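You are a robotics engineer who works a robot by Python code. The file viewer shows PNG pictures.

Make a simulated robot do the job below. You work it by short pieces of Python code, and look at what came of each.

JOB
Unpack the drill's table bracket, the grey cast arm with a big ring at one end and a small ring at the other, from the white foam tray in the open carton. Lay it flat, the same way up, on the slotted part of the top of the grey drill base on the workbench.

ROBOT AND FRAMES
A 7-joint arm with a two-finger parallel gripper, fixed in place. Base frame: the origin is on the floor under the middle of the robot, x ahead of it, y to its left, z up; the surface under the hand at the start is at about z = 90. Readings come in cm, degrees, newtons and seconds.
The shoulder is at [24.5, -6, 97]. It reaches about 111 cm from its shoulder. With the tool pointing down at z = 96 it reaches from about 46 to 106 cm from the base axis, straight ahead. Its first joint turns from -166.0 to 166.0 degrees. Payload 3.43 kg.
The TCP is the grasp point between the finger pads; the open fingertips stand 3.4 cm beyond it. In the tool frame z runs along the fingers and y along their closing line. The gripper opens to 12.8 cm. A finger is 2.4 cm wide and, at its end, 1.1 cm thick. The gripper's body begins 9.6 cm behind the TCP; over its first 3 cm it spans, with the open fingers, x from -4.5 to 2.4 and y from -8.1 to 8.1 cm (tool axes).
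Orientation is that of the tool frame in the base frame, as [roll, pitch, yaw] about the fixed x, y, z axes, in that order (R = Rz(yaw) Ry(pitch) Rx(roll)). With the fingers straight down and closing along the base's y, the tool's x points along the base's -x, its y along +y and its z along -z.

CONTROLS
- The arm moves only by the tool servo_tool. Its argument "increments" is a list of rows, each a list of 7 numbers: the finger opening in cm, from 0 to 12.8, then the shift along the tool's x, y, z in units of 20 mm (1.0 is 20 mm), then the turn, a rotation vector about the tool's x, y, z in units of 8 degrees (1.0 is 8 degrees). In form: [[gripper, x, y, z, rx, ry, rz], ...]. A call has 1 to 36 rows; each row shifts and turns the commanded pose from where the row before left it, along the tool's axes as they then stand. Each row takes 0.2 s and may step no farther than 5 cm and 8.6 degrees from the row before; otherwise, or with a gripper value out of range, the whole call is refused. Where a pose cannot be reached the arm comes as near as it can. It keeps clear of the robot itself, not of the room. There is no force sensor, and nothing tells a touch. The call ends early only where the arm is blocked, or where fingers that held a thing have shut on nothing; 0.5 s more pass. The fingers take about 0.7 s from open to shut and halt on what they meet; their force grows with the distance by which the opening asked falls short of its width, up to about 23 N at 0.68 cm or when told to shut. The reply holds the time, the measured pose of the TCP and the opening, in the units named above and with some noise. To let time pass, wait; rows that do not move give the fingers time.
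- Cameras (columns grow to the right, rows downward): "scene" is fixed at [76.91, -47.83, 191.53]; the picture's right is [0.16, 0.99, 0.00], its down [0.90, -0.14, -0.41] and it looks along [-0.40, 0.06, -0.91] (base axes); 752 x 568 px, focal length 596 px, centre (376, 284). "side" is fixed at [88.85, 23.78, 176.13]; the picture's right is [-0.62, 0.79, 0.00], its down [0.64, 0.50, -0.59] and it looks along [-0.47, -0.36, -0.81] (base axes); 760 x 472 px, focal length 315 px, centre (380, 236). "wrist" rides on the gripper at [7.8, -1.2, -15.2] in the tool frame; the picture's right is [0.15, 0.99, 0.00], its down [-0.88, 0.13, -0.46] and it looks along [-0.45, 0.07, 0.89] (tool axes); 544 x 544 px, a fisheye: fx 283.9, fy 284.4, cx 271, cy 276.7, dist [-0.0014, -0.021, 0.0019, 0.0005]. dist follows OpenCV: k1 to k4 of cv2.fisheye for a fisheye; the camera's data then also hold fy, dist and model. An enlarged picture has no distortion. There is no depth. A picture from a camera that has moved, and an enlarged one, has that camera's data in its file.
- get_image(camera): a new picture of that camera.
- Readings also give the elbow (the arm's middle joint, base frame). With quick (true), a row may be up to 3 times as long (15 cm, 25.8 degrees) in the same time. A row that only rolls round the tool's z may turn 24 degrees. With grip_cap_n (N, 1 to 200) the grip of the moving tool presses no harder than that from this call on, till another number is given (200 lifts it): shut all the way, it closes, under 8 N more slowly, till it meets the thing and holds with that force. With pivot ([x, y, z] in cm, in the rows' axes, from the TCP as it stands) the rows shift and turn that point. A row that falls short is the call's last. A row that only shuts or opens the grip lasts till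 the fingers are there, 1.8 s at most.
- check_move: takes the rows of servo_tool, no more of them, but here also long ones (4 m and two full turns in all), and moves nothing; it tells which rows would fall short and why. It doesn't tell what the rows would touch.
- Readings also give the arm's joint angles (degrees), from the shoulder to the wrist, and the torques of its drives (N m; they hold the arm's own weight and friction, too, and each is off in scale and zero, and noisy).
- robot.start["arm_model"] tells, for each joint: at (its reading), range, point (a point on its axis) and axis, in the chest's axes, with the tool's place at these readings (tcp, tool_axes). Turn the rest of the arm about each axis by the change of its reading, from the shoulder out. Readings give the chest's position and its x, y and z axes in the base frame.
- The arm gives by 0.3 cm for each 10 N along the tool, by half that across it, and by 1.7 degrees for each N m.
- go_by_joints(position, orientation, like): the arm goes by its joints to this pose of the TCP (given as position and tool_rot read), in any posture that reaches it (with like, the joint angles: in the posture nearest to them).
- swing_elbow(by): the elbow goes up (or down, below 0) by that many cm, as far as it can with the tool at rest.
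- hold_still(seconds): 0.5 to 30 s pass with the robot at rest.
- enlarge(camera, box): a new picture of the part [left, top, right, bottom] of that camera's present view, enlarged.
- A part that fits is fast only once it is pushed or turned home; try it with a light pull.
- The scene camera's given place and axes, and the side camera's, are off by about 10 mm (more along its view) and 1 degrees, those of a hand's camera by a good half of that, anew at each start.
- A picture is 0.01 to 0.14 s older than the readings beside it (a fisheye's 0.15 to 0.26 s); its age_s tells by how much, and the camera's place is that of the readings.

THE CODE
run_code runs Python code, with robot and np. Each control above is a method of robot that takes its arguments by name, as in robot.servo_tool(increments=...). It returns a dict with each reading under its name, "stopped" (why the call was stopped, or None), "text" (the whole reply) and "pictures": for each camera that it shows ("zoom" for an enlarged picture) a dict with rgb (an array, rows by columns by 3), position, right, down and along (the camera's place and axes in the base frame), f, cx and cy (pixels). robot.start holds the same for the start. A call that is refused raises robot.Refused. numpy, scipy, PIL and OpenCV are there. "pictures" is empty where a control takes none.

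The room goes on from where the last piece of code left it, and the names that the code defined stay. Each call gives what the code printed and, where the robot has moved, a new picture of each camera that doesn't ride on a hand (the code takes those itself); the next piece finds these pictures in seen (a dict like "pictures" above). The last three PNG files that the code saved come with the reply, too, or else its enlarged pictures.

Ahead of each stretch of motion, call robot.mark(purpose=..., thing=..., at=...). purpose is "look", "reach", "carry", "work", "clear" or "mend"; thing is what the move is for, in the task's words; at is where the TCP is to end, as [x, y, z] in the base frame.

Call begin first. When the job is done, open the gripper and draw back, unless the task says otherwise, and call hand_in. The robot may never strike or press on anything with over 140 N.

Request:
begin()

```text
The code runs in /workdir/runs/start0.
time_s: 0.0
position: [14.56, -53.86, 121.53]
tool_rot: [-179.9, -0.1, 179.9]
width: 12.8
joint angles: [104.9, 6.2, 3.3, 82.6, 10.9, 91.2, -112.6]
joint torques: [0.1, -23.09, 0.37, -12.06, 0.04, -0.01, -0.05]
elbow: [22.21, -14.66, 141.84]
chest position: [25.81, -0.03, 96.69]
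chest axes: [[0.9999, -0.0005, -0.0136], [0.0005, 1.0, 0.0001], [0.0136, -0.0001, 0.9999]]
at 0 s; pictures: scene, side
```

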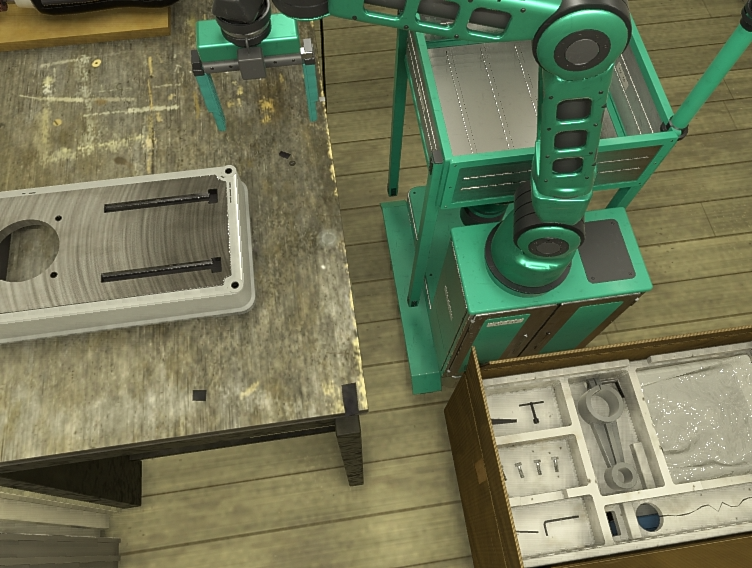

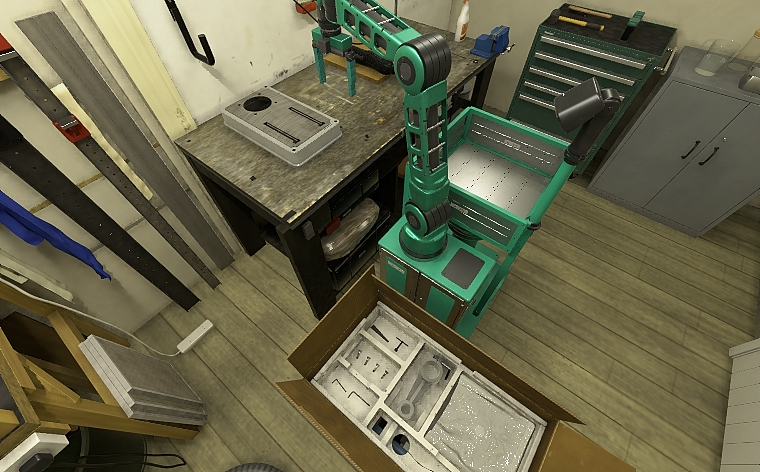

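```python
import numpy as np, cv2
from PIL import Image
print(robot.start.keys())
print(robot.start['arm_model'])
for k,p in robot.start['pictures'].items():
    print(k,{a:b for a,b in p.items() if a!='rgb'})
z1=robot.enlarge(camera='scene',box=[540,360,680,510])
z2=robot.enlarge(camera='side',box=[375,335,470,430])
print(z1['text'])
for z in (z1,z2):
    p=z['pictures']['zoom']; print(p['rgb'].shape,{a:b for a,b in p.items() if a!='rgb'})
```

```text
dict_keys(['stopped', 'text', 'time_s', 'position', 'tool_rot', 'width', 'joint angles', 'joint torques', 'elbow', 'chest position', 'chest axes', 'pictures', 'arm_model'])
{'at': [104.93, 6.24, 3.3, 82.64, 10.94, 91.22, -112.56], 'range': [[-164.0, 164.0], [-84.0, 118.0], [-147.0, 147.0], [2.0, 147.0], [-84.0, 84.0], [-115.0, 115.0], [-172.0, 172.0]], 'point': [[-1.12, -6.0, -14.65], [-1.32, -5.99, 0.35], [-1.89, -7.43, 13.93], [-4.04, -14.81, 45.17], [-10.54, -45.86, 49.85], [-13.85, -53.82, 49.97], [-13.68, -53.83, 42.97]], 'axis': [[0.0136, -0.0001, -0.9999], [0.9661, -0.2577, 0.0132], [-0.0415, -0.105, 0.9936], [0.9792, -0.202, 0.0196], [0.0157, -0.0206, -0.9997], [0.923, -0.3841, 0.0225], [0.0239, -0.001, -0.9997]], 'slides': [False, False, False, False, False, False, False], 'tcp': [-13.25, -53.84, 24.87], 'tool_axes': [[-0.9997, 0.0006, -0.0239], [0.0006, 1.0, -0.001], [0.0239, -0.001, -0.9997]]}
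scene {'position': array([ 76.91, -47.83, 191.53]), 'right': array([0.158 , 0.9874, 0.    ]), 'down': array([ 0.9014, -0.1442, -0.4083]), 'along': array([-0.4032,  0.0645, -0.9128]), 'f': 595.9, 'cx': 376.0, 'cy': 284.0, 'age_s': 0.026}
wrist {'position': array([  6.76, -55.16, 136.88]), 'right': array([-0.1458,  0.9893, -0.    ]), 'down': array([0.8819, 0.1299, 0.4533]), 'along': array([ 0.4485,  0.0661, -0.8914]), 'f': 283.9, 'cx': 271.0, 'cy': 276.7, 'fy': 284.4, 'dist': array([-0.0014, -0.021 ,  0.0019,  0.0005]), 'model': 'fisheye', 'age_s': 0.194}
side {'position': array([ 88.85,  23.78, 176.13]), 'right': array([-0.6154,  0.7883,  0.    ]), 'down': array([ 0.6358,  0.4963, -0.5911]), 'along': array([-0.4659, -0.3637, -0.8066]), 'f': 314.9, 'cx': 380.0, 'cy': 236.0, 'age_s': 0.035}
3.79 times; it has an f, cx and cy of its own
(568, 752, 3) {'position': array([ 76.91, -47.83, 191.53]), 'right': array([0.158 , 0.9874, 0.    ]), 'down': array([ 0.9014, -0.1442, -0.4083]), 'along': array([-0.4032,  0.0645, -0.9128]), 'f': 2256.3, 'cx': -510.1, 'cy': -287.8, 'age_s': 0.026}
(472, 760, 3) {'position': array([ 88.85,  23.78, 176.13]), 'right': array([-0.6154,  0.7883,  0.    ]), 'down': array([ 0.6358,  0.4963, -0.5911]), 'along': array([-0.4659, -0.3637, -0.8066]), 'f': 1564.7, 'cx': 168.8, 'cy': -491.9, 'age_s': 0.035}
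at 0 s; pictures: 002_zoom.png, 003_zoom.png
```

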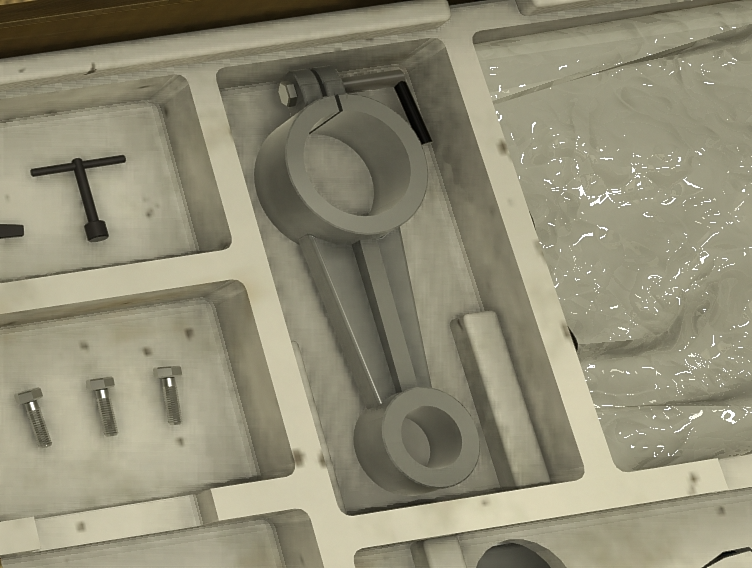

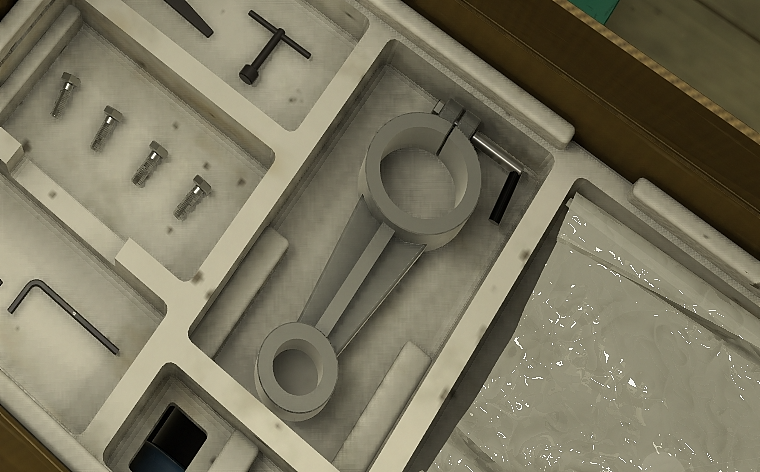

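```python
z3=robot.enlarge(camera='scene',box=[0,140,280,360])
z4=robot.enlarge(camera='side',box=[210,75,355,175])
w0=robot.get_image(camera='wrist')
Image.fromarray(z3['pictures']['zoom']['rgb']).save('a.png')
Image.fromarray(z4['pictures']['zoom']['rgb']).save('b.png')
Image.fromarray(w0['pictures']['wrist']['rgb']).resize((1088,1088),Image.LANCZOS).save('c.png')
for z in (z3,z4):
    p=z['pictures']['zoom']; print(p['rgb'].shape,{a:b for a,b in p.items() if a!='rgb'})
```

```text
(568, 752, 3) {'position': array([ 76.91, -47.83, 191.53]), 'right': array([0.158 , 0.9874, 0.    ]), 'down': array([ 0.9014, -0.1442, -0.4083]), 'along': array([-0.4032,  0.0645, -0.9128]), 'f': 1538.4, 'cx': 970.8, 'cy': 371.8, 'age_s': 0.026}
(472, 760, 3) {'position': array([ 88.85,  23.78, 176.13]), 'right': array([-0.6154,  0.7883,  0.    ]), 'down': array([ 0.6358,  0.4963, -0.5911]), 'along': array([-0.4659, -0.3637, -0.8066]), 'f': 1486.4, 'cx': 840.2, 'cy': 759.9, 'age_s': 0.035}
at 0 s; pictures: a.png, b.png, c.png
```

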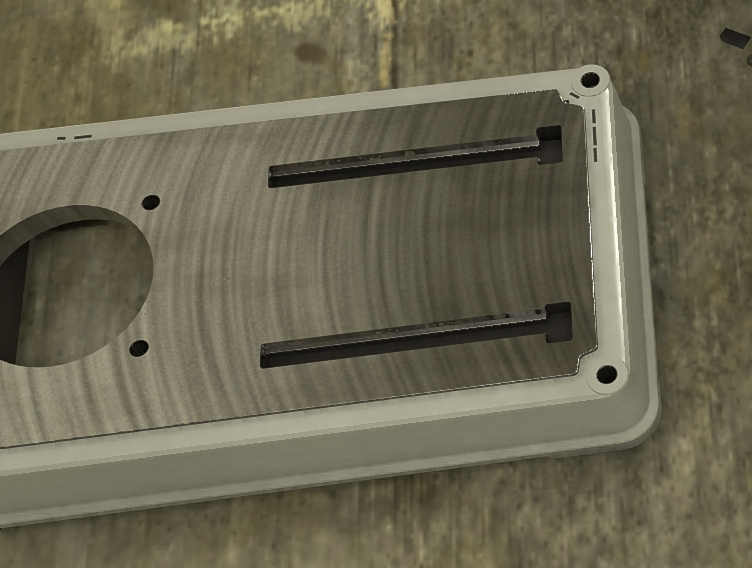

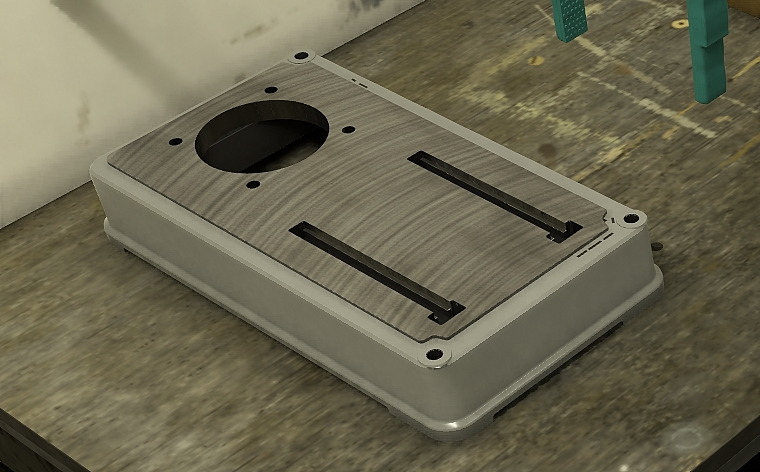

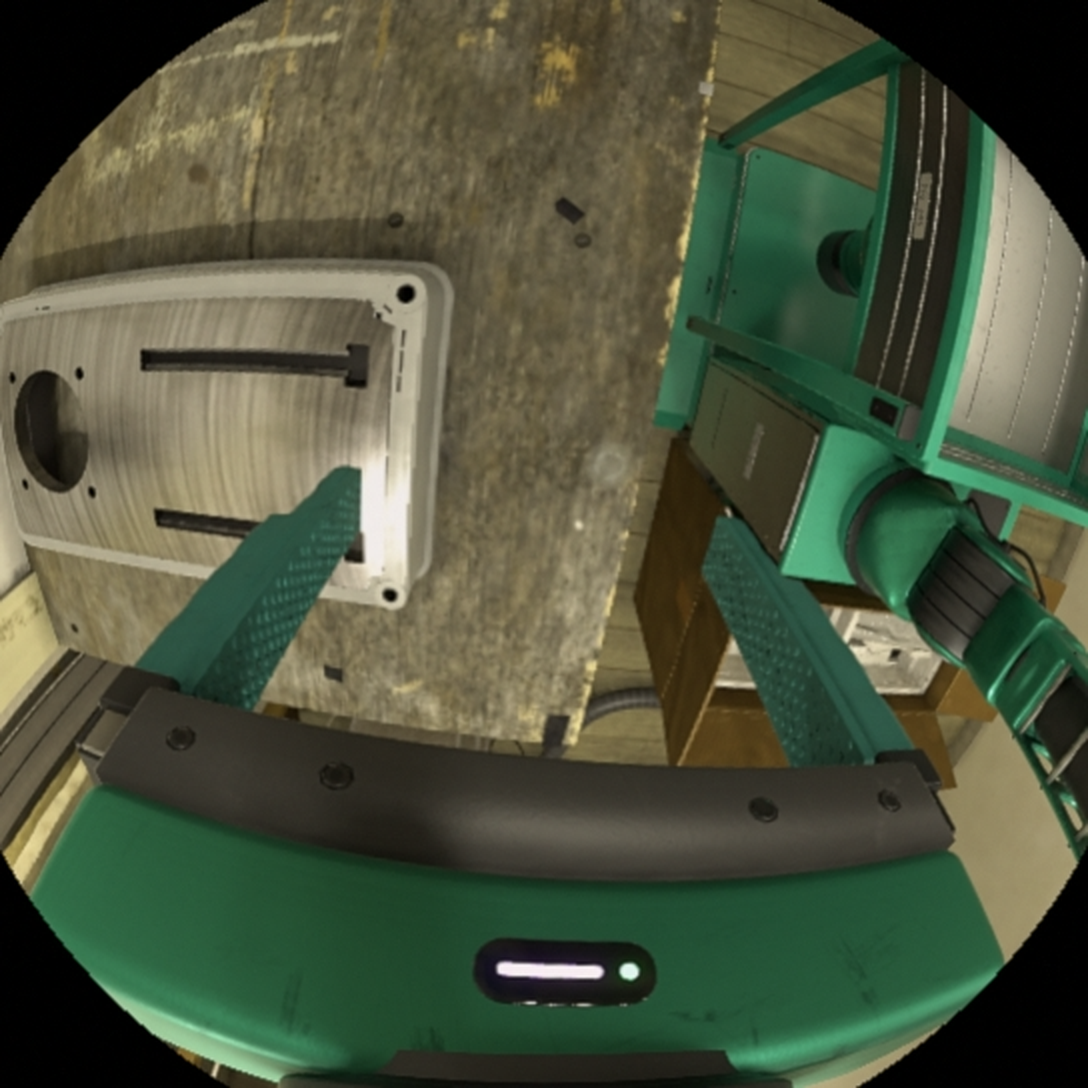

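```python
from scipy.spatial.transform import Rotation as Rot
def ray(p,u,v):
    if p.get('model')=='fisheye':
        K=np.array([[p['f'],0,p['cx']],[0,p['fy'],p['cy']],[0,0,1]])
        x,y=cv2.fisheye.undistortPoints(np.array([[[u,v]]],float),K,np.array(p['dist'],float))[0,0]
    else:
        x=(u-p['cx'])/p['f'];y=(v-p['cy'])/p['f']
    d=x*np.array(p['right'])+y*np.array(p['down'])+np.array(p['along'])
    return np.array(p['position'],float),d/np.linalg.norm(d)
def proj(p,X):
    X=np.atleast_2d(X)-np.array(p['position'])
    c=np.stack([X@p['right'],X@p['down'],X@p['along']],1)
    if p.get('model')=='fisheye':
        K=np.array([[p['f'],0,p['cx']],[0,p['fy'],p['cy']],[0,0,1]])
        return cv2.fisheye.projectPoints(c[None].astype(float),np.zeros(3),np.zeros(3),K,np.array(p['dist'],float))[0][0]
    return np.stack([p['cx']+p['f']*c[:,0]/c[:,2],p['cy']+p['f']*c[:,1]/c[:,2]],1)
def tri(*obs):
    A=np.zeros((3,3));b=np.zeros(3);rs=[ray(*o) for o in obs]
    for o,d in rs:
        M=np.eye(3)-np.outer(d,d);A+=M;b+=M@o
    X=np.linalg.solve(A,b)
    return X.round(2),[round(float(np.linalg.norm(np.cross(X-o,d))),2) for o,d in rs]
def onz(p,u,v,z):
    o,d=ray(p,u,v);return (o+d*(z-o[2])/d[2]).round(2)
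P1,P2,P3,P4=[z['pictures']['zoom'] for z in (z1,z2,z3,z4)]
W0=w0['pictures']['wrist']
print('base')
for n,a,b,c in [('hole far',(590,79),(631,218),(406,293)),('hole near',(607,374),(434,354),(390,595)),('bolt far',(151,202),(348,129),(80,373)),('bolt near',(139,348),(253,184),(92,492)),('slot far end',(268,167),(421,151),(141,350)),('slot near end',(260,345),(303,221),(154,509))]:
    cw=((c[0]+.5)/2-.5,(c[1]+.5)/2-.5)
    print(n,tri((P3,*a),(P4,*b)),tri((P3,*a),(P4,*b),(W0,*cw)), tri((P3,*a),(W0,*cw)))
print('bracket')
for n,a,b in [('big',(356,163),(423,172)),('small',(431,437),(297,366)),('split in',(340,111),(453,129)),('lever end',(426,141),(495,220)),('rib big',(364,241),(386,228)),('rib small',(409,388),(322,333)),('pocket c1',(218,68),(391,38)),('pocket c2',(443,38),(556,153)),('pocket c3',(343,516),(187,337))]:
    print(n,tri((P1,*a),(P2,*b)))
```

```text
base
hole far (array([  6.15, -65.27,  95.75]), [0.29, 0.29]) (array([  7.7 , -64.42,  97.27]), [0.61, 0.79, 0.51]) (array([  8.17, -64.59,  97.92]), [0.32, 0.32])
hole near (array([ 30.29, -65.58,  95.4 ]), [0.36, 0.36]) (array([ 31.65, -64.37,  97.47]), [0.87, 0.89, 0.53]) (array([ 31.97, -64.64,  97.93]), [0.52, 0.52])
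bolt far (array([ 12.01, -97.04,  95.73]), [0.1, 0.1]) (array([ 14.07, -94.98,  98.02]), [0.8, 0.9, 0.58]) (array([ 14.42, -95.11,  98.53]), [0.5, 0.5])
bolt near (array([ 23.49, -97.34,  95.45]), [0.14, 0.14]) (array([ 25.42, -94.98,  98.04]), [0.92, 0.96, 0.59]) (array([ 25.74, -95.16,  98.54]), [0.57, 0.57])
slot far end (array([ 10.09, -88.93,  95.48]), [0.17, 0.17]) (array([ 12.22, -87.1 ,  97.79]), [0.79, 0.99, 0.62]) (array([ 12.64, -87.24,  98.38]), [0.46, 0.46])
slot near end (array([ 24.46, -89.14,  95.36]), [0.2, 0.2]) (array([ 26.35, -87.01,  97.93]), [0.96, 0.98, 0.61]) (array([ 26.69, -87.22,  98.43]), [0.6, 0.6])
bracket
big (array([49.24, 20.  , 30.  ]), [1.31, 1.31])
small (array([68.15, 19.95, 27.89]), [1.31, 1.31])
split in (array([45.08, 20.04, 30.48]), [1.73, 1.73])
lever end (array([47.85, 27.1 , 26.58]), [1.39, 1.39])
rib big (array([54.38, 19.9 , 27.24]), [1.26, 1.26])
rib small (array([64.61, 20.14, 26.39]), [1.35, 1.35])
pocket c1 (array([41.46, 11.53, 31.63]), [1.09, 1.09])
pocket c2 (array([41.63, 28.28, 32.33]), [1.52, 1.52])
pocket c3 (array([72.28, 11.55, 29.82]), [1.25, 1.25])
at 0 s; pictures: none, as the robot has not moved
```

```python
z5=robot.enlarge(camera='scene',box=[565,370,660,464]);P5=z5['pictures']['zoom']
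z6=robot.enlarge(camera='scene',box=[420,300,752,568]);P6=z6['pictures']['zoom']
z7=robot.enlarge(camera='side',box=[265,240,640,472]);P7=z7['pictures']['zoom']
def show(p,name,box=None,s=1,gain=1):
    im=Image.fromarray(np.clip(p['rgb'].astype(float)*gain,0,255).astype(np.uint8))
    if box: im=im.crop(box)
    im=im.resize((int(im.width*s),int(im.height*s)),Image.BICUBIC); im.save(name)
show(P5,'a.png',s=2,gain=1.4);show(P6,'b.png',s=1.5,gain=1.2);show(P7,'c.png',s=1.5,gain=1.2)
```

```text
at 0 s; pictures: a.png, b.png, c.png
```

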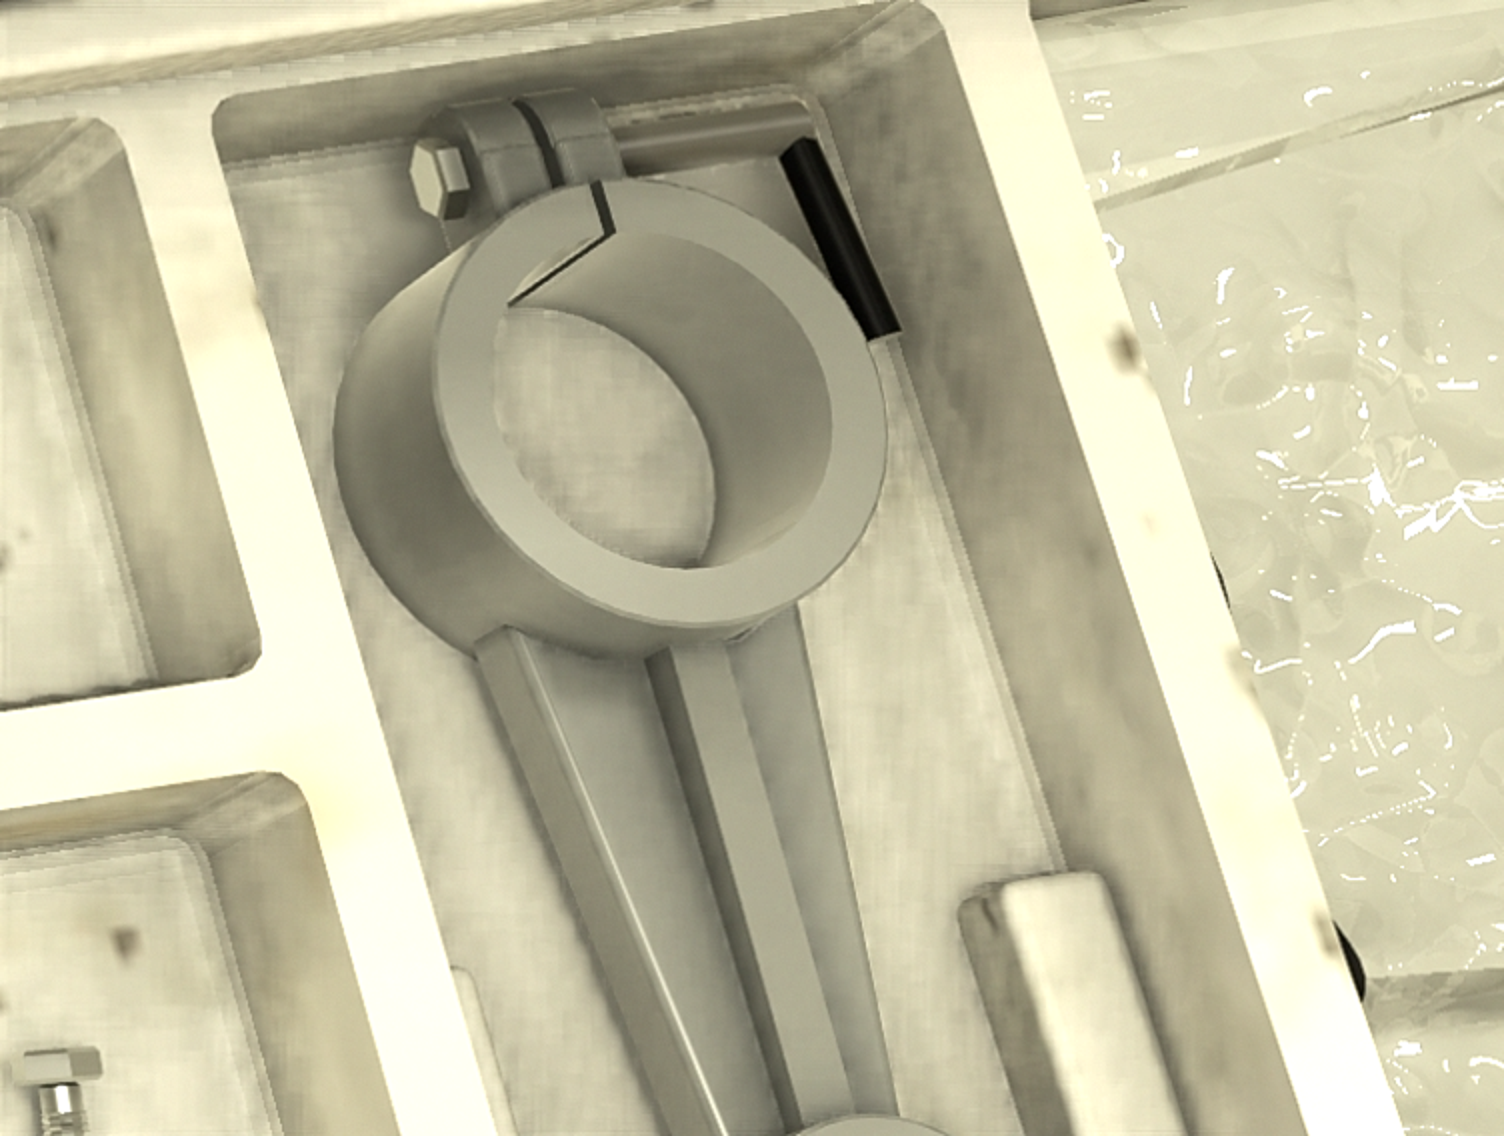

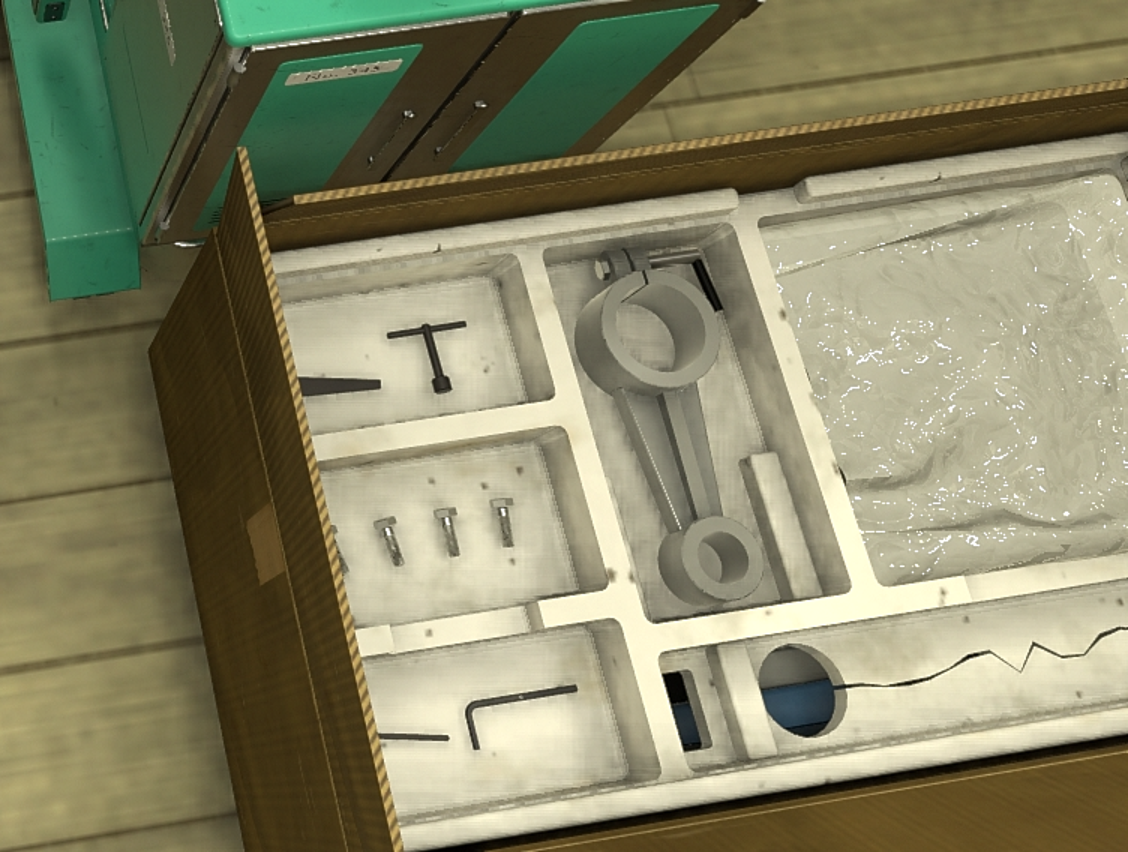

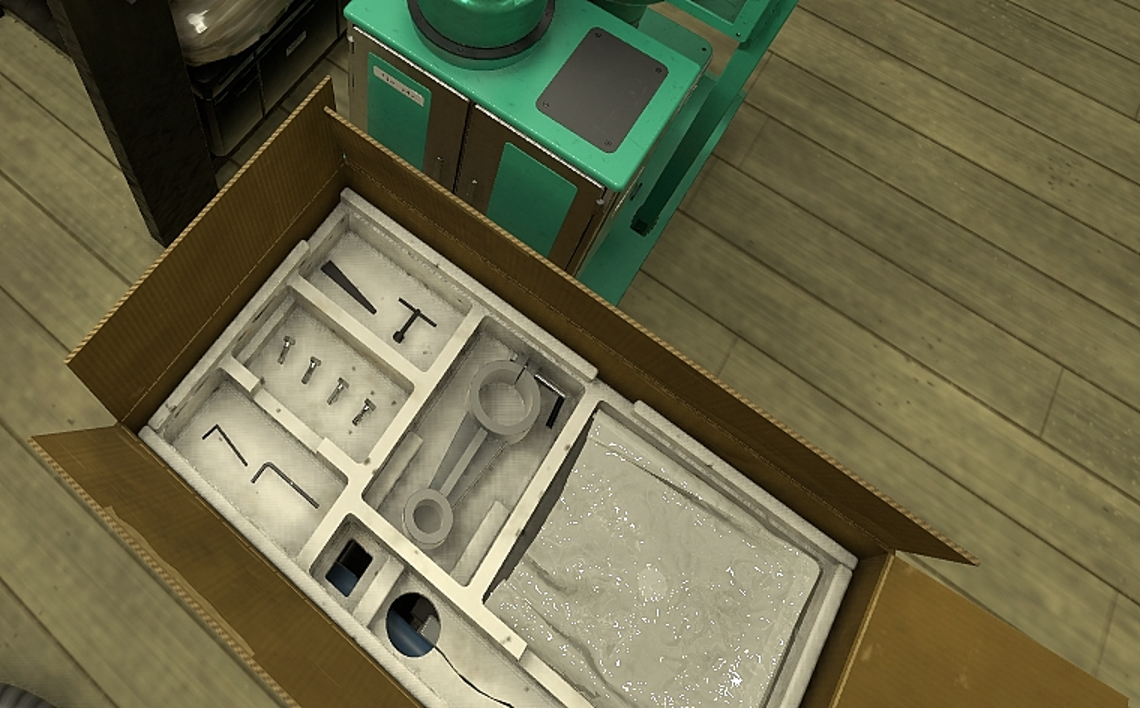

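```python
z8=robot.enlarge(camera='scene',box=[185,30,335,143]);P8=z8['pictures']['zoom']
z9=robot.enlarge(camera='side',box=[275,30,402,109]);P9=z9['pictures']['zoom']
z10=robot.enlarge(camera='scene',box=[440,180,680,360]);P10=z10['pictures']['zoom']
z11=robot.enlarge(camera='side',box=[370,225,510,312]);P11=z11['pictures']['zoom']
def pair(a,b,name):
    H=max(a['rgb'].shape[0],b['rgb'].shape[0]);im=np.zeros((1100,760,3),np.uint8)
    im[:a['rgb'].shape[0],:a['rgb'].shape[1]]=a['rgb'];im[600:600+b['rgb'].shape[0],:b['rgb'].shape[1]]=b['rgb'];Image.fromarray(im).save(name)
pair(P8,P9,'a.png');pair(P10,P11,'b.png')
print(tri((P6,243/1.5,148/1.5),(P7,329/1.5,76/1.5)),tri((P6,295/1.5,200/1.5),(P7,326/1.5,109/1.5)))
```

```text
(array([ 38.73, -19.68,  65.36]), [0.85, 0.85]) (array([ 42.86, -16.93,  65.16]), [0.9, 0.9])
at 0 s; pictures: a.png, b.png
```

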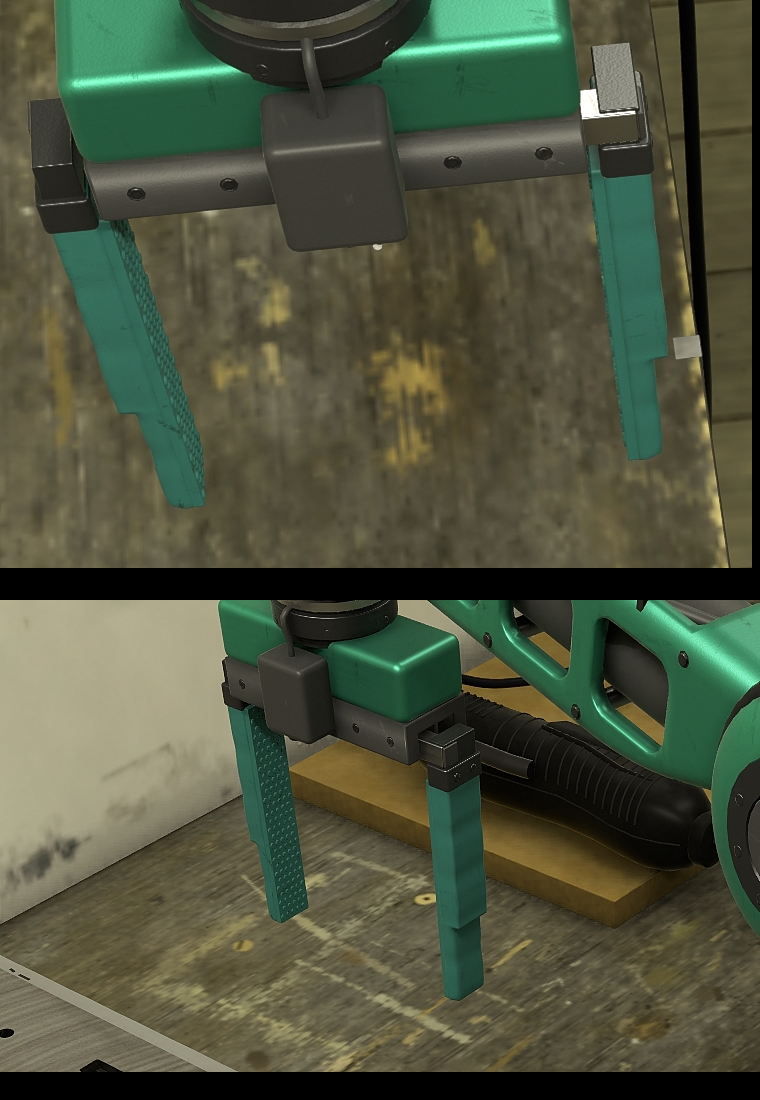

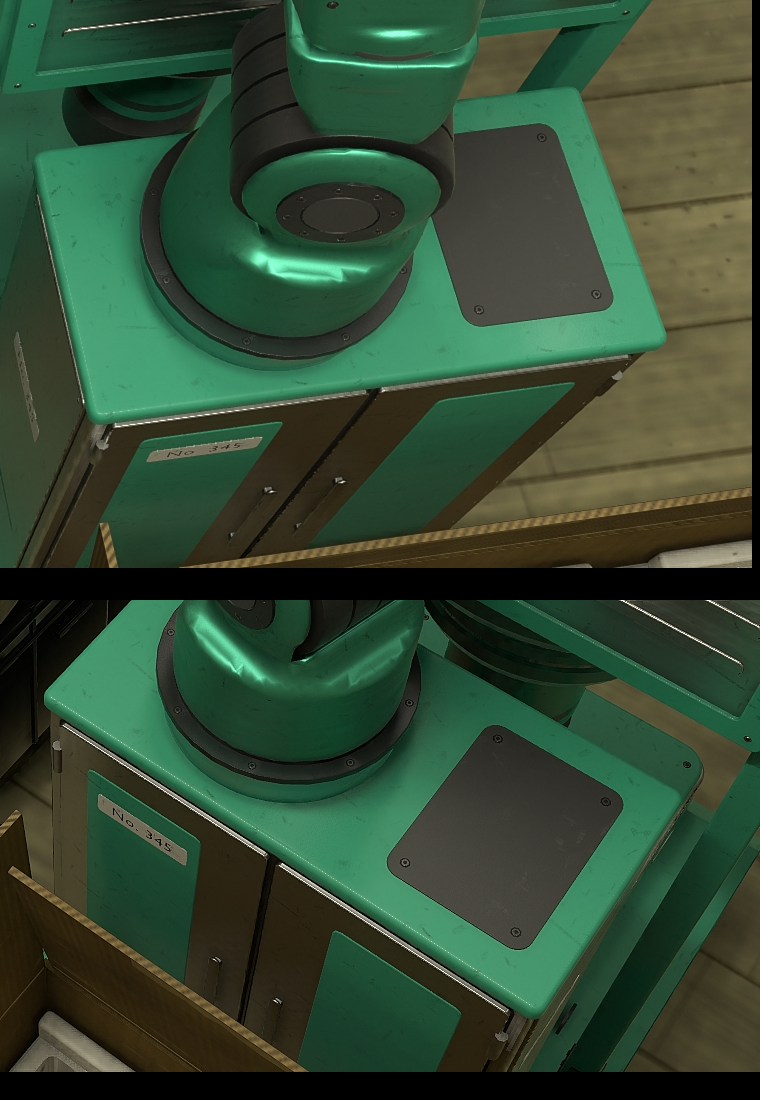

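```python
from scipy.optimize import least_squares
def Rof(rpy): return Rot.from_euler('xyz',rpy,degrees=True).as_matrix()
for p in (P1,P3,P5,P6,P8,P10): p['cam']='scene'
for p in (P2,P4,P7,P9,P11): p['cam']='side'
W0['cam']='wrist'
CI={'scene':0,'side':1,'wrist':2}
def corr(p,c):
    d=c[6*CI[p['cam']]:6*CI[p['cam']]+6]
    A=np.stack([p['right'],p['down'],p['along']],1)
    q={k:v for k,v in p.items()}
    q['position']=np.array(p['position'])+A@d[:3]
    B=A@Rot.from_rotvec(np.radians(d[3:])).as_matrix()
    q['right'],q['down'],q['along']=B.T
    return q
h=lambda u,v:((u+.5)/2-.5,(v+.5)/2-.5)
OBS={
'hole far':[(P3,590,79),(P4,631,218),(W0,*h(406,293))],
'hole near':[(P3,607,374),(P4,434,354),(W0,*h(390,595))],
'bolt far':[(P3,151,202),(P4,348,129),(W0,*h(80,373))],
'bolt near':[(P3,139,348),(P4,253,184),(W0,*h(92,492))],
'bolt far2':[(P4,271,89.5),(W0,*h(12,378))],
'bolt near2':[(P4,175,141.5),(W0,*h(25,484))],
'slot far':[(P3,268,167),(P4,421,151),(W0,*h(141,350))],
'slot near':[(P3,260,345),(P4,303,221),(W0,*h(154,509))],
'T far':[(P3,561,125),(P4,583,227),(W0,*h(369,345))],
'T near':[(P3,572,339),(P4,440,325),(W0,*h(363,562))],
'big':[(P1,356,163),(P2,423,172)],'small':[(P1,431,437),(P2,297,366)],
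'rib big':[(P1,366,241),(P2,386,228)],'rib small':[(P1,409,388),(P2,322,333)],
'lever end':[(P1,426,141),(P2,495,220)],
'key':[(P1,78,163),(P2,279,33)],
's1':[(P10,541,137),(P11,605.5,201)],'s2':[(P10,596,294),(P11,515.5,332)],'s3':[(P10,479,310),(P11,405,262)],
'f1':[(P10,247,341),(P11,178,110.5)],'f2':[(P10,345,338),(P11,251.5,165)],
'g1':[(P8,136,194),(P9,242,85)],'g3':[(P8,452,162),(P9,356,128)],'g4':[(P8,543,153),(P9,390,141)],
'spot':[(P3,311,53),(P9,257,458),(W0,*h(198,174))],
'blk':[(P3,735,38),(W0,*h(570,210))],'tape':[(P8,687,347),(W0,*h(706,89))],
'tipL':[(P8,198,506),(P9,281,323)],'tipR':[(P8,658,457),(P9,461,400)],
'flap':[(P6,243/1.5,148/1.5),(P7,329/1.5,76/1.5)],'flap2':[(P6,295/1.5,200/1.5),(P7,326/1.5,109/1.5)],
}
p0=np.array(robot.start['position']);R0=Rof(robot.start['tool_rot'])
KNOWN={'tipL':p0+R0@[-1.15,-6.45,3.35],'tipR':p0+R0@[-1.15,7.45,3.35]}
LEVEL=[['bolt far','bolt near','bolt far2','bolt near2','slot far','slot near','T far','T near'],['s1','s2','s3'],['f1','f2'],['spot','blk','tape'],['hole far','hole near'],['g1','g3','g4']]
def BA():
    names=list(OBS);X0=np.array([tri(*OBS[n])[0] if len(OBS[n])>1 else KNOWN[n] for n in names])
    def res(x,verbose=False):
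        c=x[:18];X=dict(zip(names,x[18:].reshape(-1,3)));r=[];cache={}
        for n in names:
            e=[]
            for p,u,v in OBS[n]:
                if id(p) not in cache: cache[id(p)]=corr(p,c)
                s=0.6 if p.get('model')=='fisheye' else 1.3
                d=proj(cache[id(p)],X[n])[0]-[u,v];r+=list(d/s);e.append(d.round(1).tolist())
            if verbose: print(n,X[n].round(2),e)
        for n in KNOWN: r+=list((X[n]-KNOWN[n])/0.12)
        for L in LEVEL:
            z=np.array([X[n][2] for n in L]);r+=list((z-z.mean())/0.06)
        r+=list(c/np.array([.7,.7,1.3,.7,.7,.7]*2+[.4,.4,.7,.4,.4,.4]))
        return np.array(r)
    s=least_squares(res,np.r_[np.zeros(18),X0.ravel()],loss='soft_l1',f_scale=2)
    res(s.x,True);print(s.x[:18].reshape(3,6).round(2),s.cost)
    return s.x[:18],dict(zip(names,s.x[18:].reshape(-1,3)))
C,PT=BA()
```

```text
hole far [  8.34 -63.69  98.03] [[-0.1, 0.5], [0.3, -0.2], [-0.0, -0.1]]
hole near [ 32.03 -63.63  98.02] [[-0.2, 0.2], [0.2, -0.3], [0.1, 0.1]]
bolt far [ 14.63 -94.15  98.22] [[-0.1, 0.2], [0.6, 0.6], [-0.2, -0.0]]
bolt near [ 25.92 -94.14  98.22] [[-0.1, 0.1], [0.1, 0.2], [0.0, -0.1]]
bolt far2 [  14.68 -105.48   98.22] [[-0.4, 0.3], [0.1, -0.2]]
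bolt near2 [  25.96 -105.49   98.21] [[0.0, -0.2], [0.1, 0.0]]
slot far [ 12.83 -86.23  98.2 ] [[0.8, -0.0], [-0.8, -0.6], [-0.2, -0.1]]
slot near [ 26.82 -86.2   98.21] [[0.7, 0.3], [-0.4, -0.2], [-0.3, -0.2]]
T far [ 12.14 -65.91  98.22] [[-0.6, 0.4], [0.3, -0.1], [0.2, -0.0]]
T near [ 29.22 -65.83  98.19] [[-0.9, 0.3], [0.8, -0.8], [0.4, 0.3]]
big [50.06 19.97 36.13] [[0.0, -0.1], [-0.1, 0.1]]
small [68.37 19.94 34.83] [[0.0, -0.3], [-0.3, 0.2]]
rib big [55.12 19.89 34.03] [[-0.0, 0.6], [0.5, -0.4]]
rib small [64.96 20.12 33.31] [[0.0, -0.6], [-0.6, 0.5]]
lever end [48.68 26.82 32.91] [[0.0, -0.3], [-0.2, 0.2]]
key [46.16  2.64 29.9 ] [[-0.0, 0.6], [0.6, -0.5]]
s1 [19.18 15.4  78.44] [[-0.5, 0.3], [0.5, 0.2]]
s2 [31.47 15.4  78.42] [[0.2, 0.5], [0.2, -0.6]]
s3 [31.48  7.21 78.42] [[0.2, -0.1], [-0.2, -0.0]]
f1 [ 33.1  -10.14  82.27] [[0.1, 0.3], [0.2, -0.3]]
f2 [33.72 -3.82 82.27] [[-0.1, -0.4], [-0.3, 0.4]]
g1 [ 17.02 -59.04 132.04] [[0.1, 0.3], [0.2, -0.8]]
g3 [ 17.01 -50.86 132.06] [[-0.0, 0.1], [0.2, -0.1]]
g4 [ 17.02 -48.48 132.07] [[-0.1, 0.2], [0.4, 0.0]]
spot [ -2.56 -86.58  90.67] [[-0.4, -0.3], [0.3, 0.5], [0.0, 0.1]]
blk [  0.46 -53.42  90.66] [[0.2, -0.6], [-0.1, 0.2]]
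tape [-12.97 -44.27  90.67] [[0.2, -0.0], [-0.1, 0.0]]
tipL [ 15.72 -60.38 118.17] [[0.3, -0.2], [-0.2, 0.1]]
tipR [ 15.69 -46.39 118.18] [[0.1, -1.3], [-2.1, 2.3]]
flap [ 39.91 -18.73  69.2 ] [[-0.0, 0.1], [0.1, -0.1]]
flap2 [ 43.93 -16.02  69.08] [[0.0, -0.0], [-0.0, 0.0]]
[[ 0.68 -0.08  0.25  0.27  0.43 -1.01]
 [-0.48 -0.43 -0.28 -0.13 -0.11 -0.05]
 [ 0.42  0.03  0.13 -0.29  0.01  0.23]] 11.479724944178916
at 0 s; pictures: none, as the robot has not moved
```

```python
q6=corr(P6,C);q7=corr(P7,C);q5=corr(P5,C)
print('flap',[onz(q6,u/1.5,v/1.5,69.1) for u,v in[(295,200),(700,142),(1120,84)]],onz(q7,976/1.5,563/1.5,69.1),onz(q7,68/1.5,360/1.5,69.2))
S0=dict(robot.start['pictures']['scene'],cam='scene');D0=dict(robot.start['pictures']['side'],cam='side')
print('pole',tri((corr(S0,C),679,131),(corr(D0,C),531,226)),tri((corr(S0,C),748,27),(corr(D0,C),572,160)))
def drop(q,top,bot,z):
    T=onz(q,*top,z);zs=np.arange(z-10,z+10,.02);e=[np.linalg.norm(proj(q,[T[0],T[1],k])[0]-bot) for k in zs];return T,round(z-zs[np.argmin(e)],2),round(min(e),1)
print('ring h',drop(q5,(306,116),(255,151.5),36.1));print('web',drop(q5,(256.5,313.5),(238,325),32.8));print('rib',drop(q5,(334,324),(323,330),34))
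from scipy.interpolate import CubicSpline
from scipy.spatial.transform import Slerp
ST=robot.start
def pose(): return np.array(ST['position'],float),Rof(ST['tool_rot'])
def mkrows(P,Rs,G,p,R):
    rows=[]
    for a,B,g in zip(P,Rs,G):
        rows.append([float(g),*(R.T@(a-p)/2).tolist(),*(np.degrees(Rot.from_matrix(R.T@B).as_rotvec())/8).tolist()]);p,R=a,B
    return rows
def plan(wps,Rend,g0,g1,n,up=3,down=4,rspan=(0,1),gspan=(0,1),start=None):
    p,R=start if start else pose()
    W=np.array([p]+[np.array(w,float) for w in wps]);t=np.r_[0,np.cumsum(np.linalg.norm(np.diff(W,axis=0),axis=1))]
    cs=CubicSpline(t,W,bc_type='natural');D=cs(np.linspace(0,t[-1],2000));L=np.r_[0,np.cumsum(np.linalg.norm(np.diff(D,axis=0),axis=1))]
    i=np.arange(n)+.5;v=np.minimum(1,np.minimum(i/max(up,.01),(n-i)/max(down,.01)));s=np.cumsum(v)/v.sum()
    P=np.stack([np.interp(s*L[-1],L,D[:,k]) for k in range(3)],1)
    sm=lambda a:(lambda x:x*x*(3-2*x))(np.clip((s-a[0])/(a[1]-a[0]),0,1))
    Rs=Slerp([0,1],Rot.from_matrix([R,Rend]))(sm(rspan)).as_matrix()
    G=g0+(g1-g0)*np.clip((s-gspan[0])/(gspan[1]-gspan[0]),0,1)
    return mkrows(P,Rs,G,p,R),P,Rs
pol=lambda az,r,z:[24.5+r*np.cos(np.radians(az)),-6+r*np.sin(np.radians(az)),z]
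RD=Rof([180,0,180])
rows,P,Rs=plan([pol(-70,46,117),pol(-35,44,106),pol(0,44,91),pol(26,44,73),[58.5,20,50]],RD,12.8,9.6,36,gspan=(.5,.7))
print(P.round(1));print(max(np.linalg.norm(r[1:4])*2 for r in rows))
print(robot.check_move(increments=rows)['text'])
```

```text
flap [array([ 43.93, -16.02,  69.1 ]), array([43.83, 12.29, 69.1 ]), array([43.87, 42.59, 69.1 ])] [43.98 64.83 69.1 ] [ 85.26 -18.59  69.2 ]
pole (array([11.79, 23.14, 98.81]), [0.34, 0.34]) (array([ 10.49,  22.87, 123.57]), [0.29, 0.29])
ring h (array([46.32, 20.09, 36.1 ]), np.float64(6.5), np.float64(0.2))
web (array([53.91, 16.7 , 32.8 ]), np.float64(2.42), np.float64(0.6))
rib (array([55.  , 19.45, 34.  ]), np.float64(1.32), np.float64(0.1))
[[ 15.3 -53.8 121.4]
 [ 17.4 -53.6 121.2]
 [ 20.9 -53.3 120.7]
 [ 25.1 -52.9 120.2]
 [ 29.3 -52.3 119.5]
 [ 33.4 -51.4 118.7]
 [ 37.4 -50.3 117.8]
 [ 41.2 -48.8 116.7]
 [ 44.8 -46.9 115.4]
 [ 48.2 -44.6 114. ]
 [ 51.3 -42.1 112.4]
 [ 54.1 -39.4 110.8]
 [ 56.7 -36.5 109. ]
 [ 59.1 -33.4 107.2]
 [ 61.2 -30.2 105.4]
 [ 63.1 -26.9 103.5]
 [ 64.7 -23.4 101.6]
 [ 66.1 -19.9  99.5]
 [ 67.2 -16.4  97.5]
 [ 67.9 -12.8  95.3]
 [ 68.4  -9.2  93. ]
 [ 68.5  -5.6  90.7]
 [ 68.3  -2.1  88.3]
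 [ 67.8   1.4  85.8]
 [ 67.1   4.6  83.1]
 [ 66.3   7.6  80.2]
 [ 65.3  10.4  77.1]
 [ 64.3  12.8  73.7]
 [ 63.2  14.8  70.1]
 [ 62.2  16.4  66.3]
 [ 61.3  17.6  62.3]
 [ 60.3  18.5  58.2]
 [ 59.5  19.2  54.6]
 [ 59.   19.7  52.1]
 [ 58.6  19.9  50.5]
 [ 58.5  20.   50. ]]
4.272174471685884
every row is in reach
at 0 s; pictures: scene, side
```

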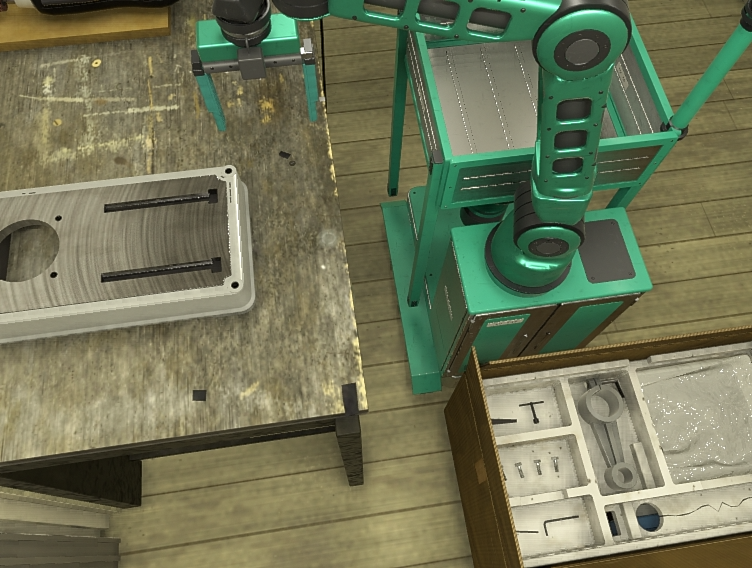

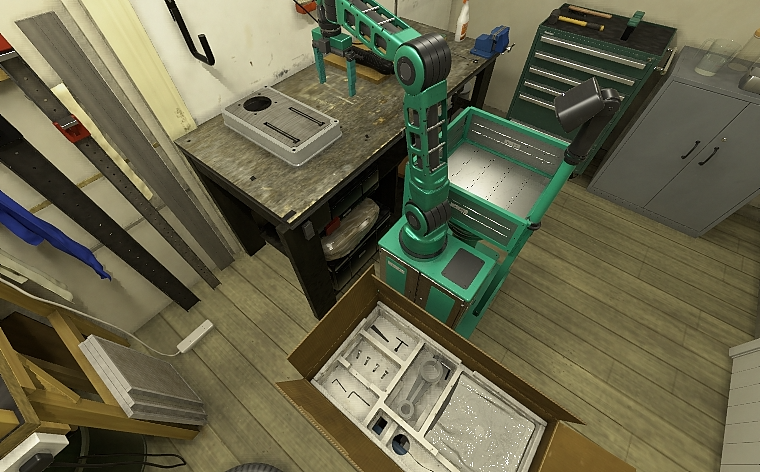

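```python
robot.mark(purpose='reach',thing='table bracket',at=[56.8,20,34])
ST=robot.servo_tool(increments=rows);print(ST['text'])
w1=robot.get_image(camera='wrist');W1=dict(w1['pictures']['wrist'],cam='wrist')
T_hover=ST['joint torques'];J_hover=ST['joint angles']
show(W1,'a.png',s=2)
print({n:proj(corr(W1,C),PT[n]).round(1) for n in ['big','small','rib big','rib small','lever end','key']})
```

```text
time_s: 8.2
position: [58.39, 20.14, 50.03]
tool_rot: [-179.7, 0.0, 179.8]
width: 9.72
joint angles: [-5.5, 72.7, 45.7, 124.6, 44.2, -8.3, 30.0]
joint torques: [-0.44, -37.75, 5.32, 1.09, 0.02, 0.09, 0.02]
elbow: [68.4, 1.14, 107.81]
joints allow a turn about the tool's z of: [150.0, -200.0]
chest position: [25.8, -0.02, 96.68]
chest axes: [[0.9999, -0.0002, -0.0138], [0.0002, 1.0, 0.0], [0.0138, 0.0, 0.9999]]
{'big': array([[279.2, 135.1]]), 'small': array([[256.6, 289.7]]), 'rib big': array([[271.3, 180.7]]), 'rib small': array([[261.9, 259.8]]), 'lever end': array([[341. , 134.9]]), 'key': array([[145.6,  99.1]])}
at 8 s; pictures: scene, side, a.png
```

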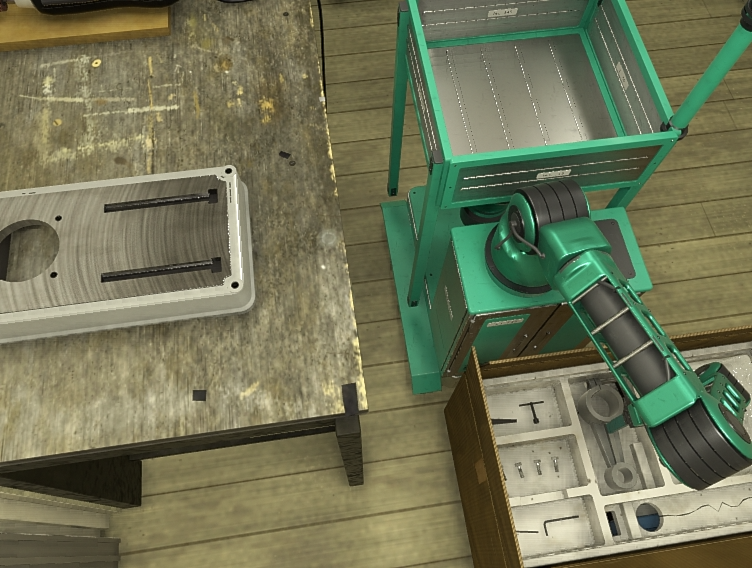

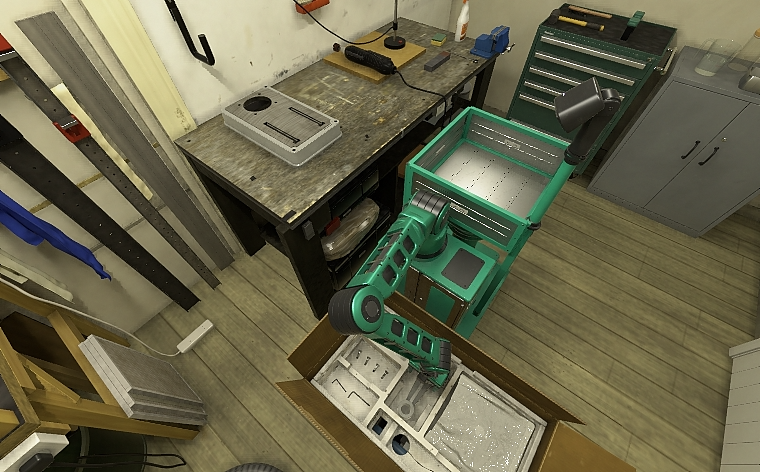

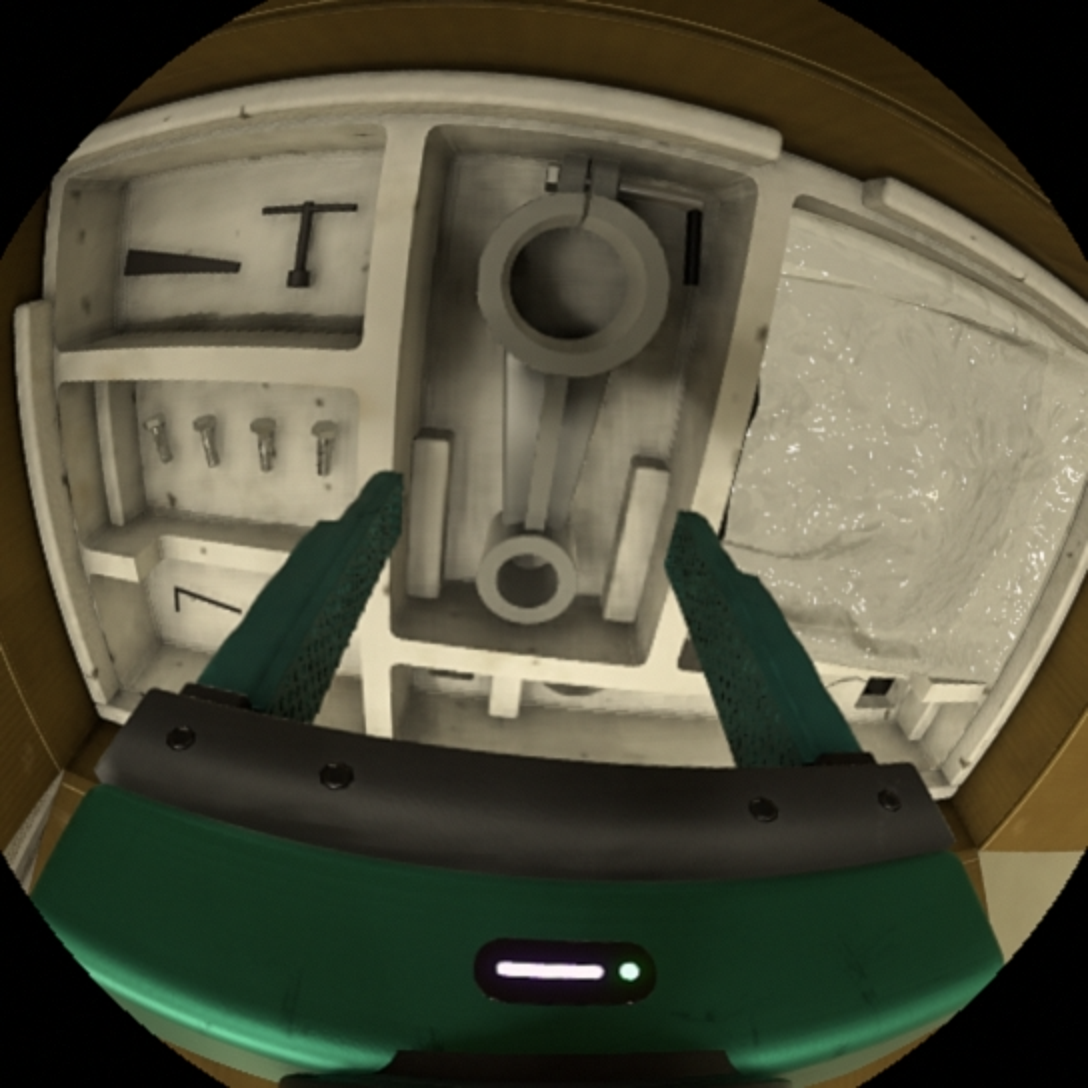

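```python
z12=robot.enlarge(camera='wrist',box=[160,60,420,330]);P12=dict(z12['pictures']['zoom'],cam='wrist')
print({a:b for a,b in P12.items() if a!='rgb'});print({a:b for a,b in W1.items() if a!='rgb'})
show(P12,'a.png',s=2,gain=1.4)
show(W1,'b.png',box=(170,60,410,340),s=4,gain=1.4)
z13=robot.enlarge(camera='scene',box=[565,370,690,494]);P13=dict(z13['pictures']['zoom'],cam='scene')
z14=robot.enlarge(camera='side',box=[375,335,470,430]);P14=dict(z14['pictures']['zoom'],cam='side')
pair(P13,P14,'c.png')
```

```text
{'position': array([50.76, 18.85, 65.28]), 'right': array([-0.1433,  0.9897, -0.0027]), 'down': array([0.8811, 0.1288, 0.4551]), 'along': array([ 0.4507,  0.0628, -0.8904]), 'f': 406.5, 'cx': 223.1, 'cy': 458.4, 'age_s': 0.207, 'cam': 'wrist'}
{'position': array([50.76, 18.85, 65.28]), 'right': array([-0.1433,  0.9897, -0.0027]), 'down': array([0.8811, 0.1288, 0.4551]), 'along': array([ 0.4507,  0.0628, -0.8904]), 'f': 283.9, 'cx': 271.0, 'cy': 276.7, 'fy': 284.4, 'dist': array([-0.0014, -0.021 ,  0.0019,  0.0005]), 'model': 'fisheye', 'age_s': 0.207, 'cam': 'wrist'}
at 8 s; pictures: a.png, b.png, c.png
```

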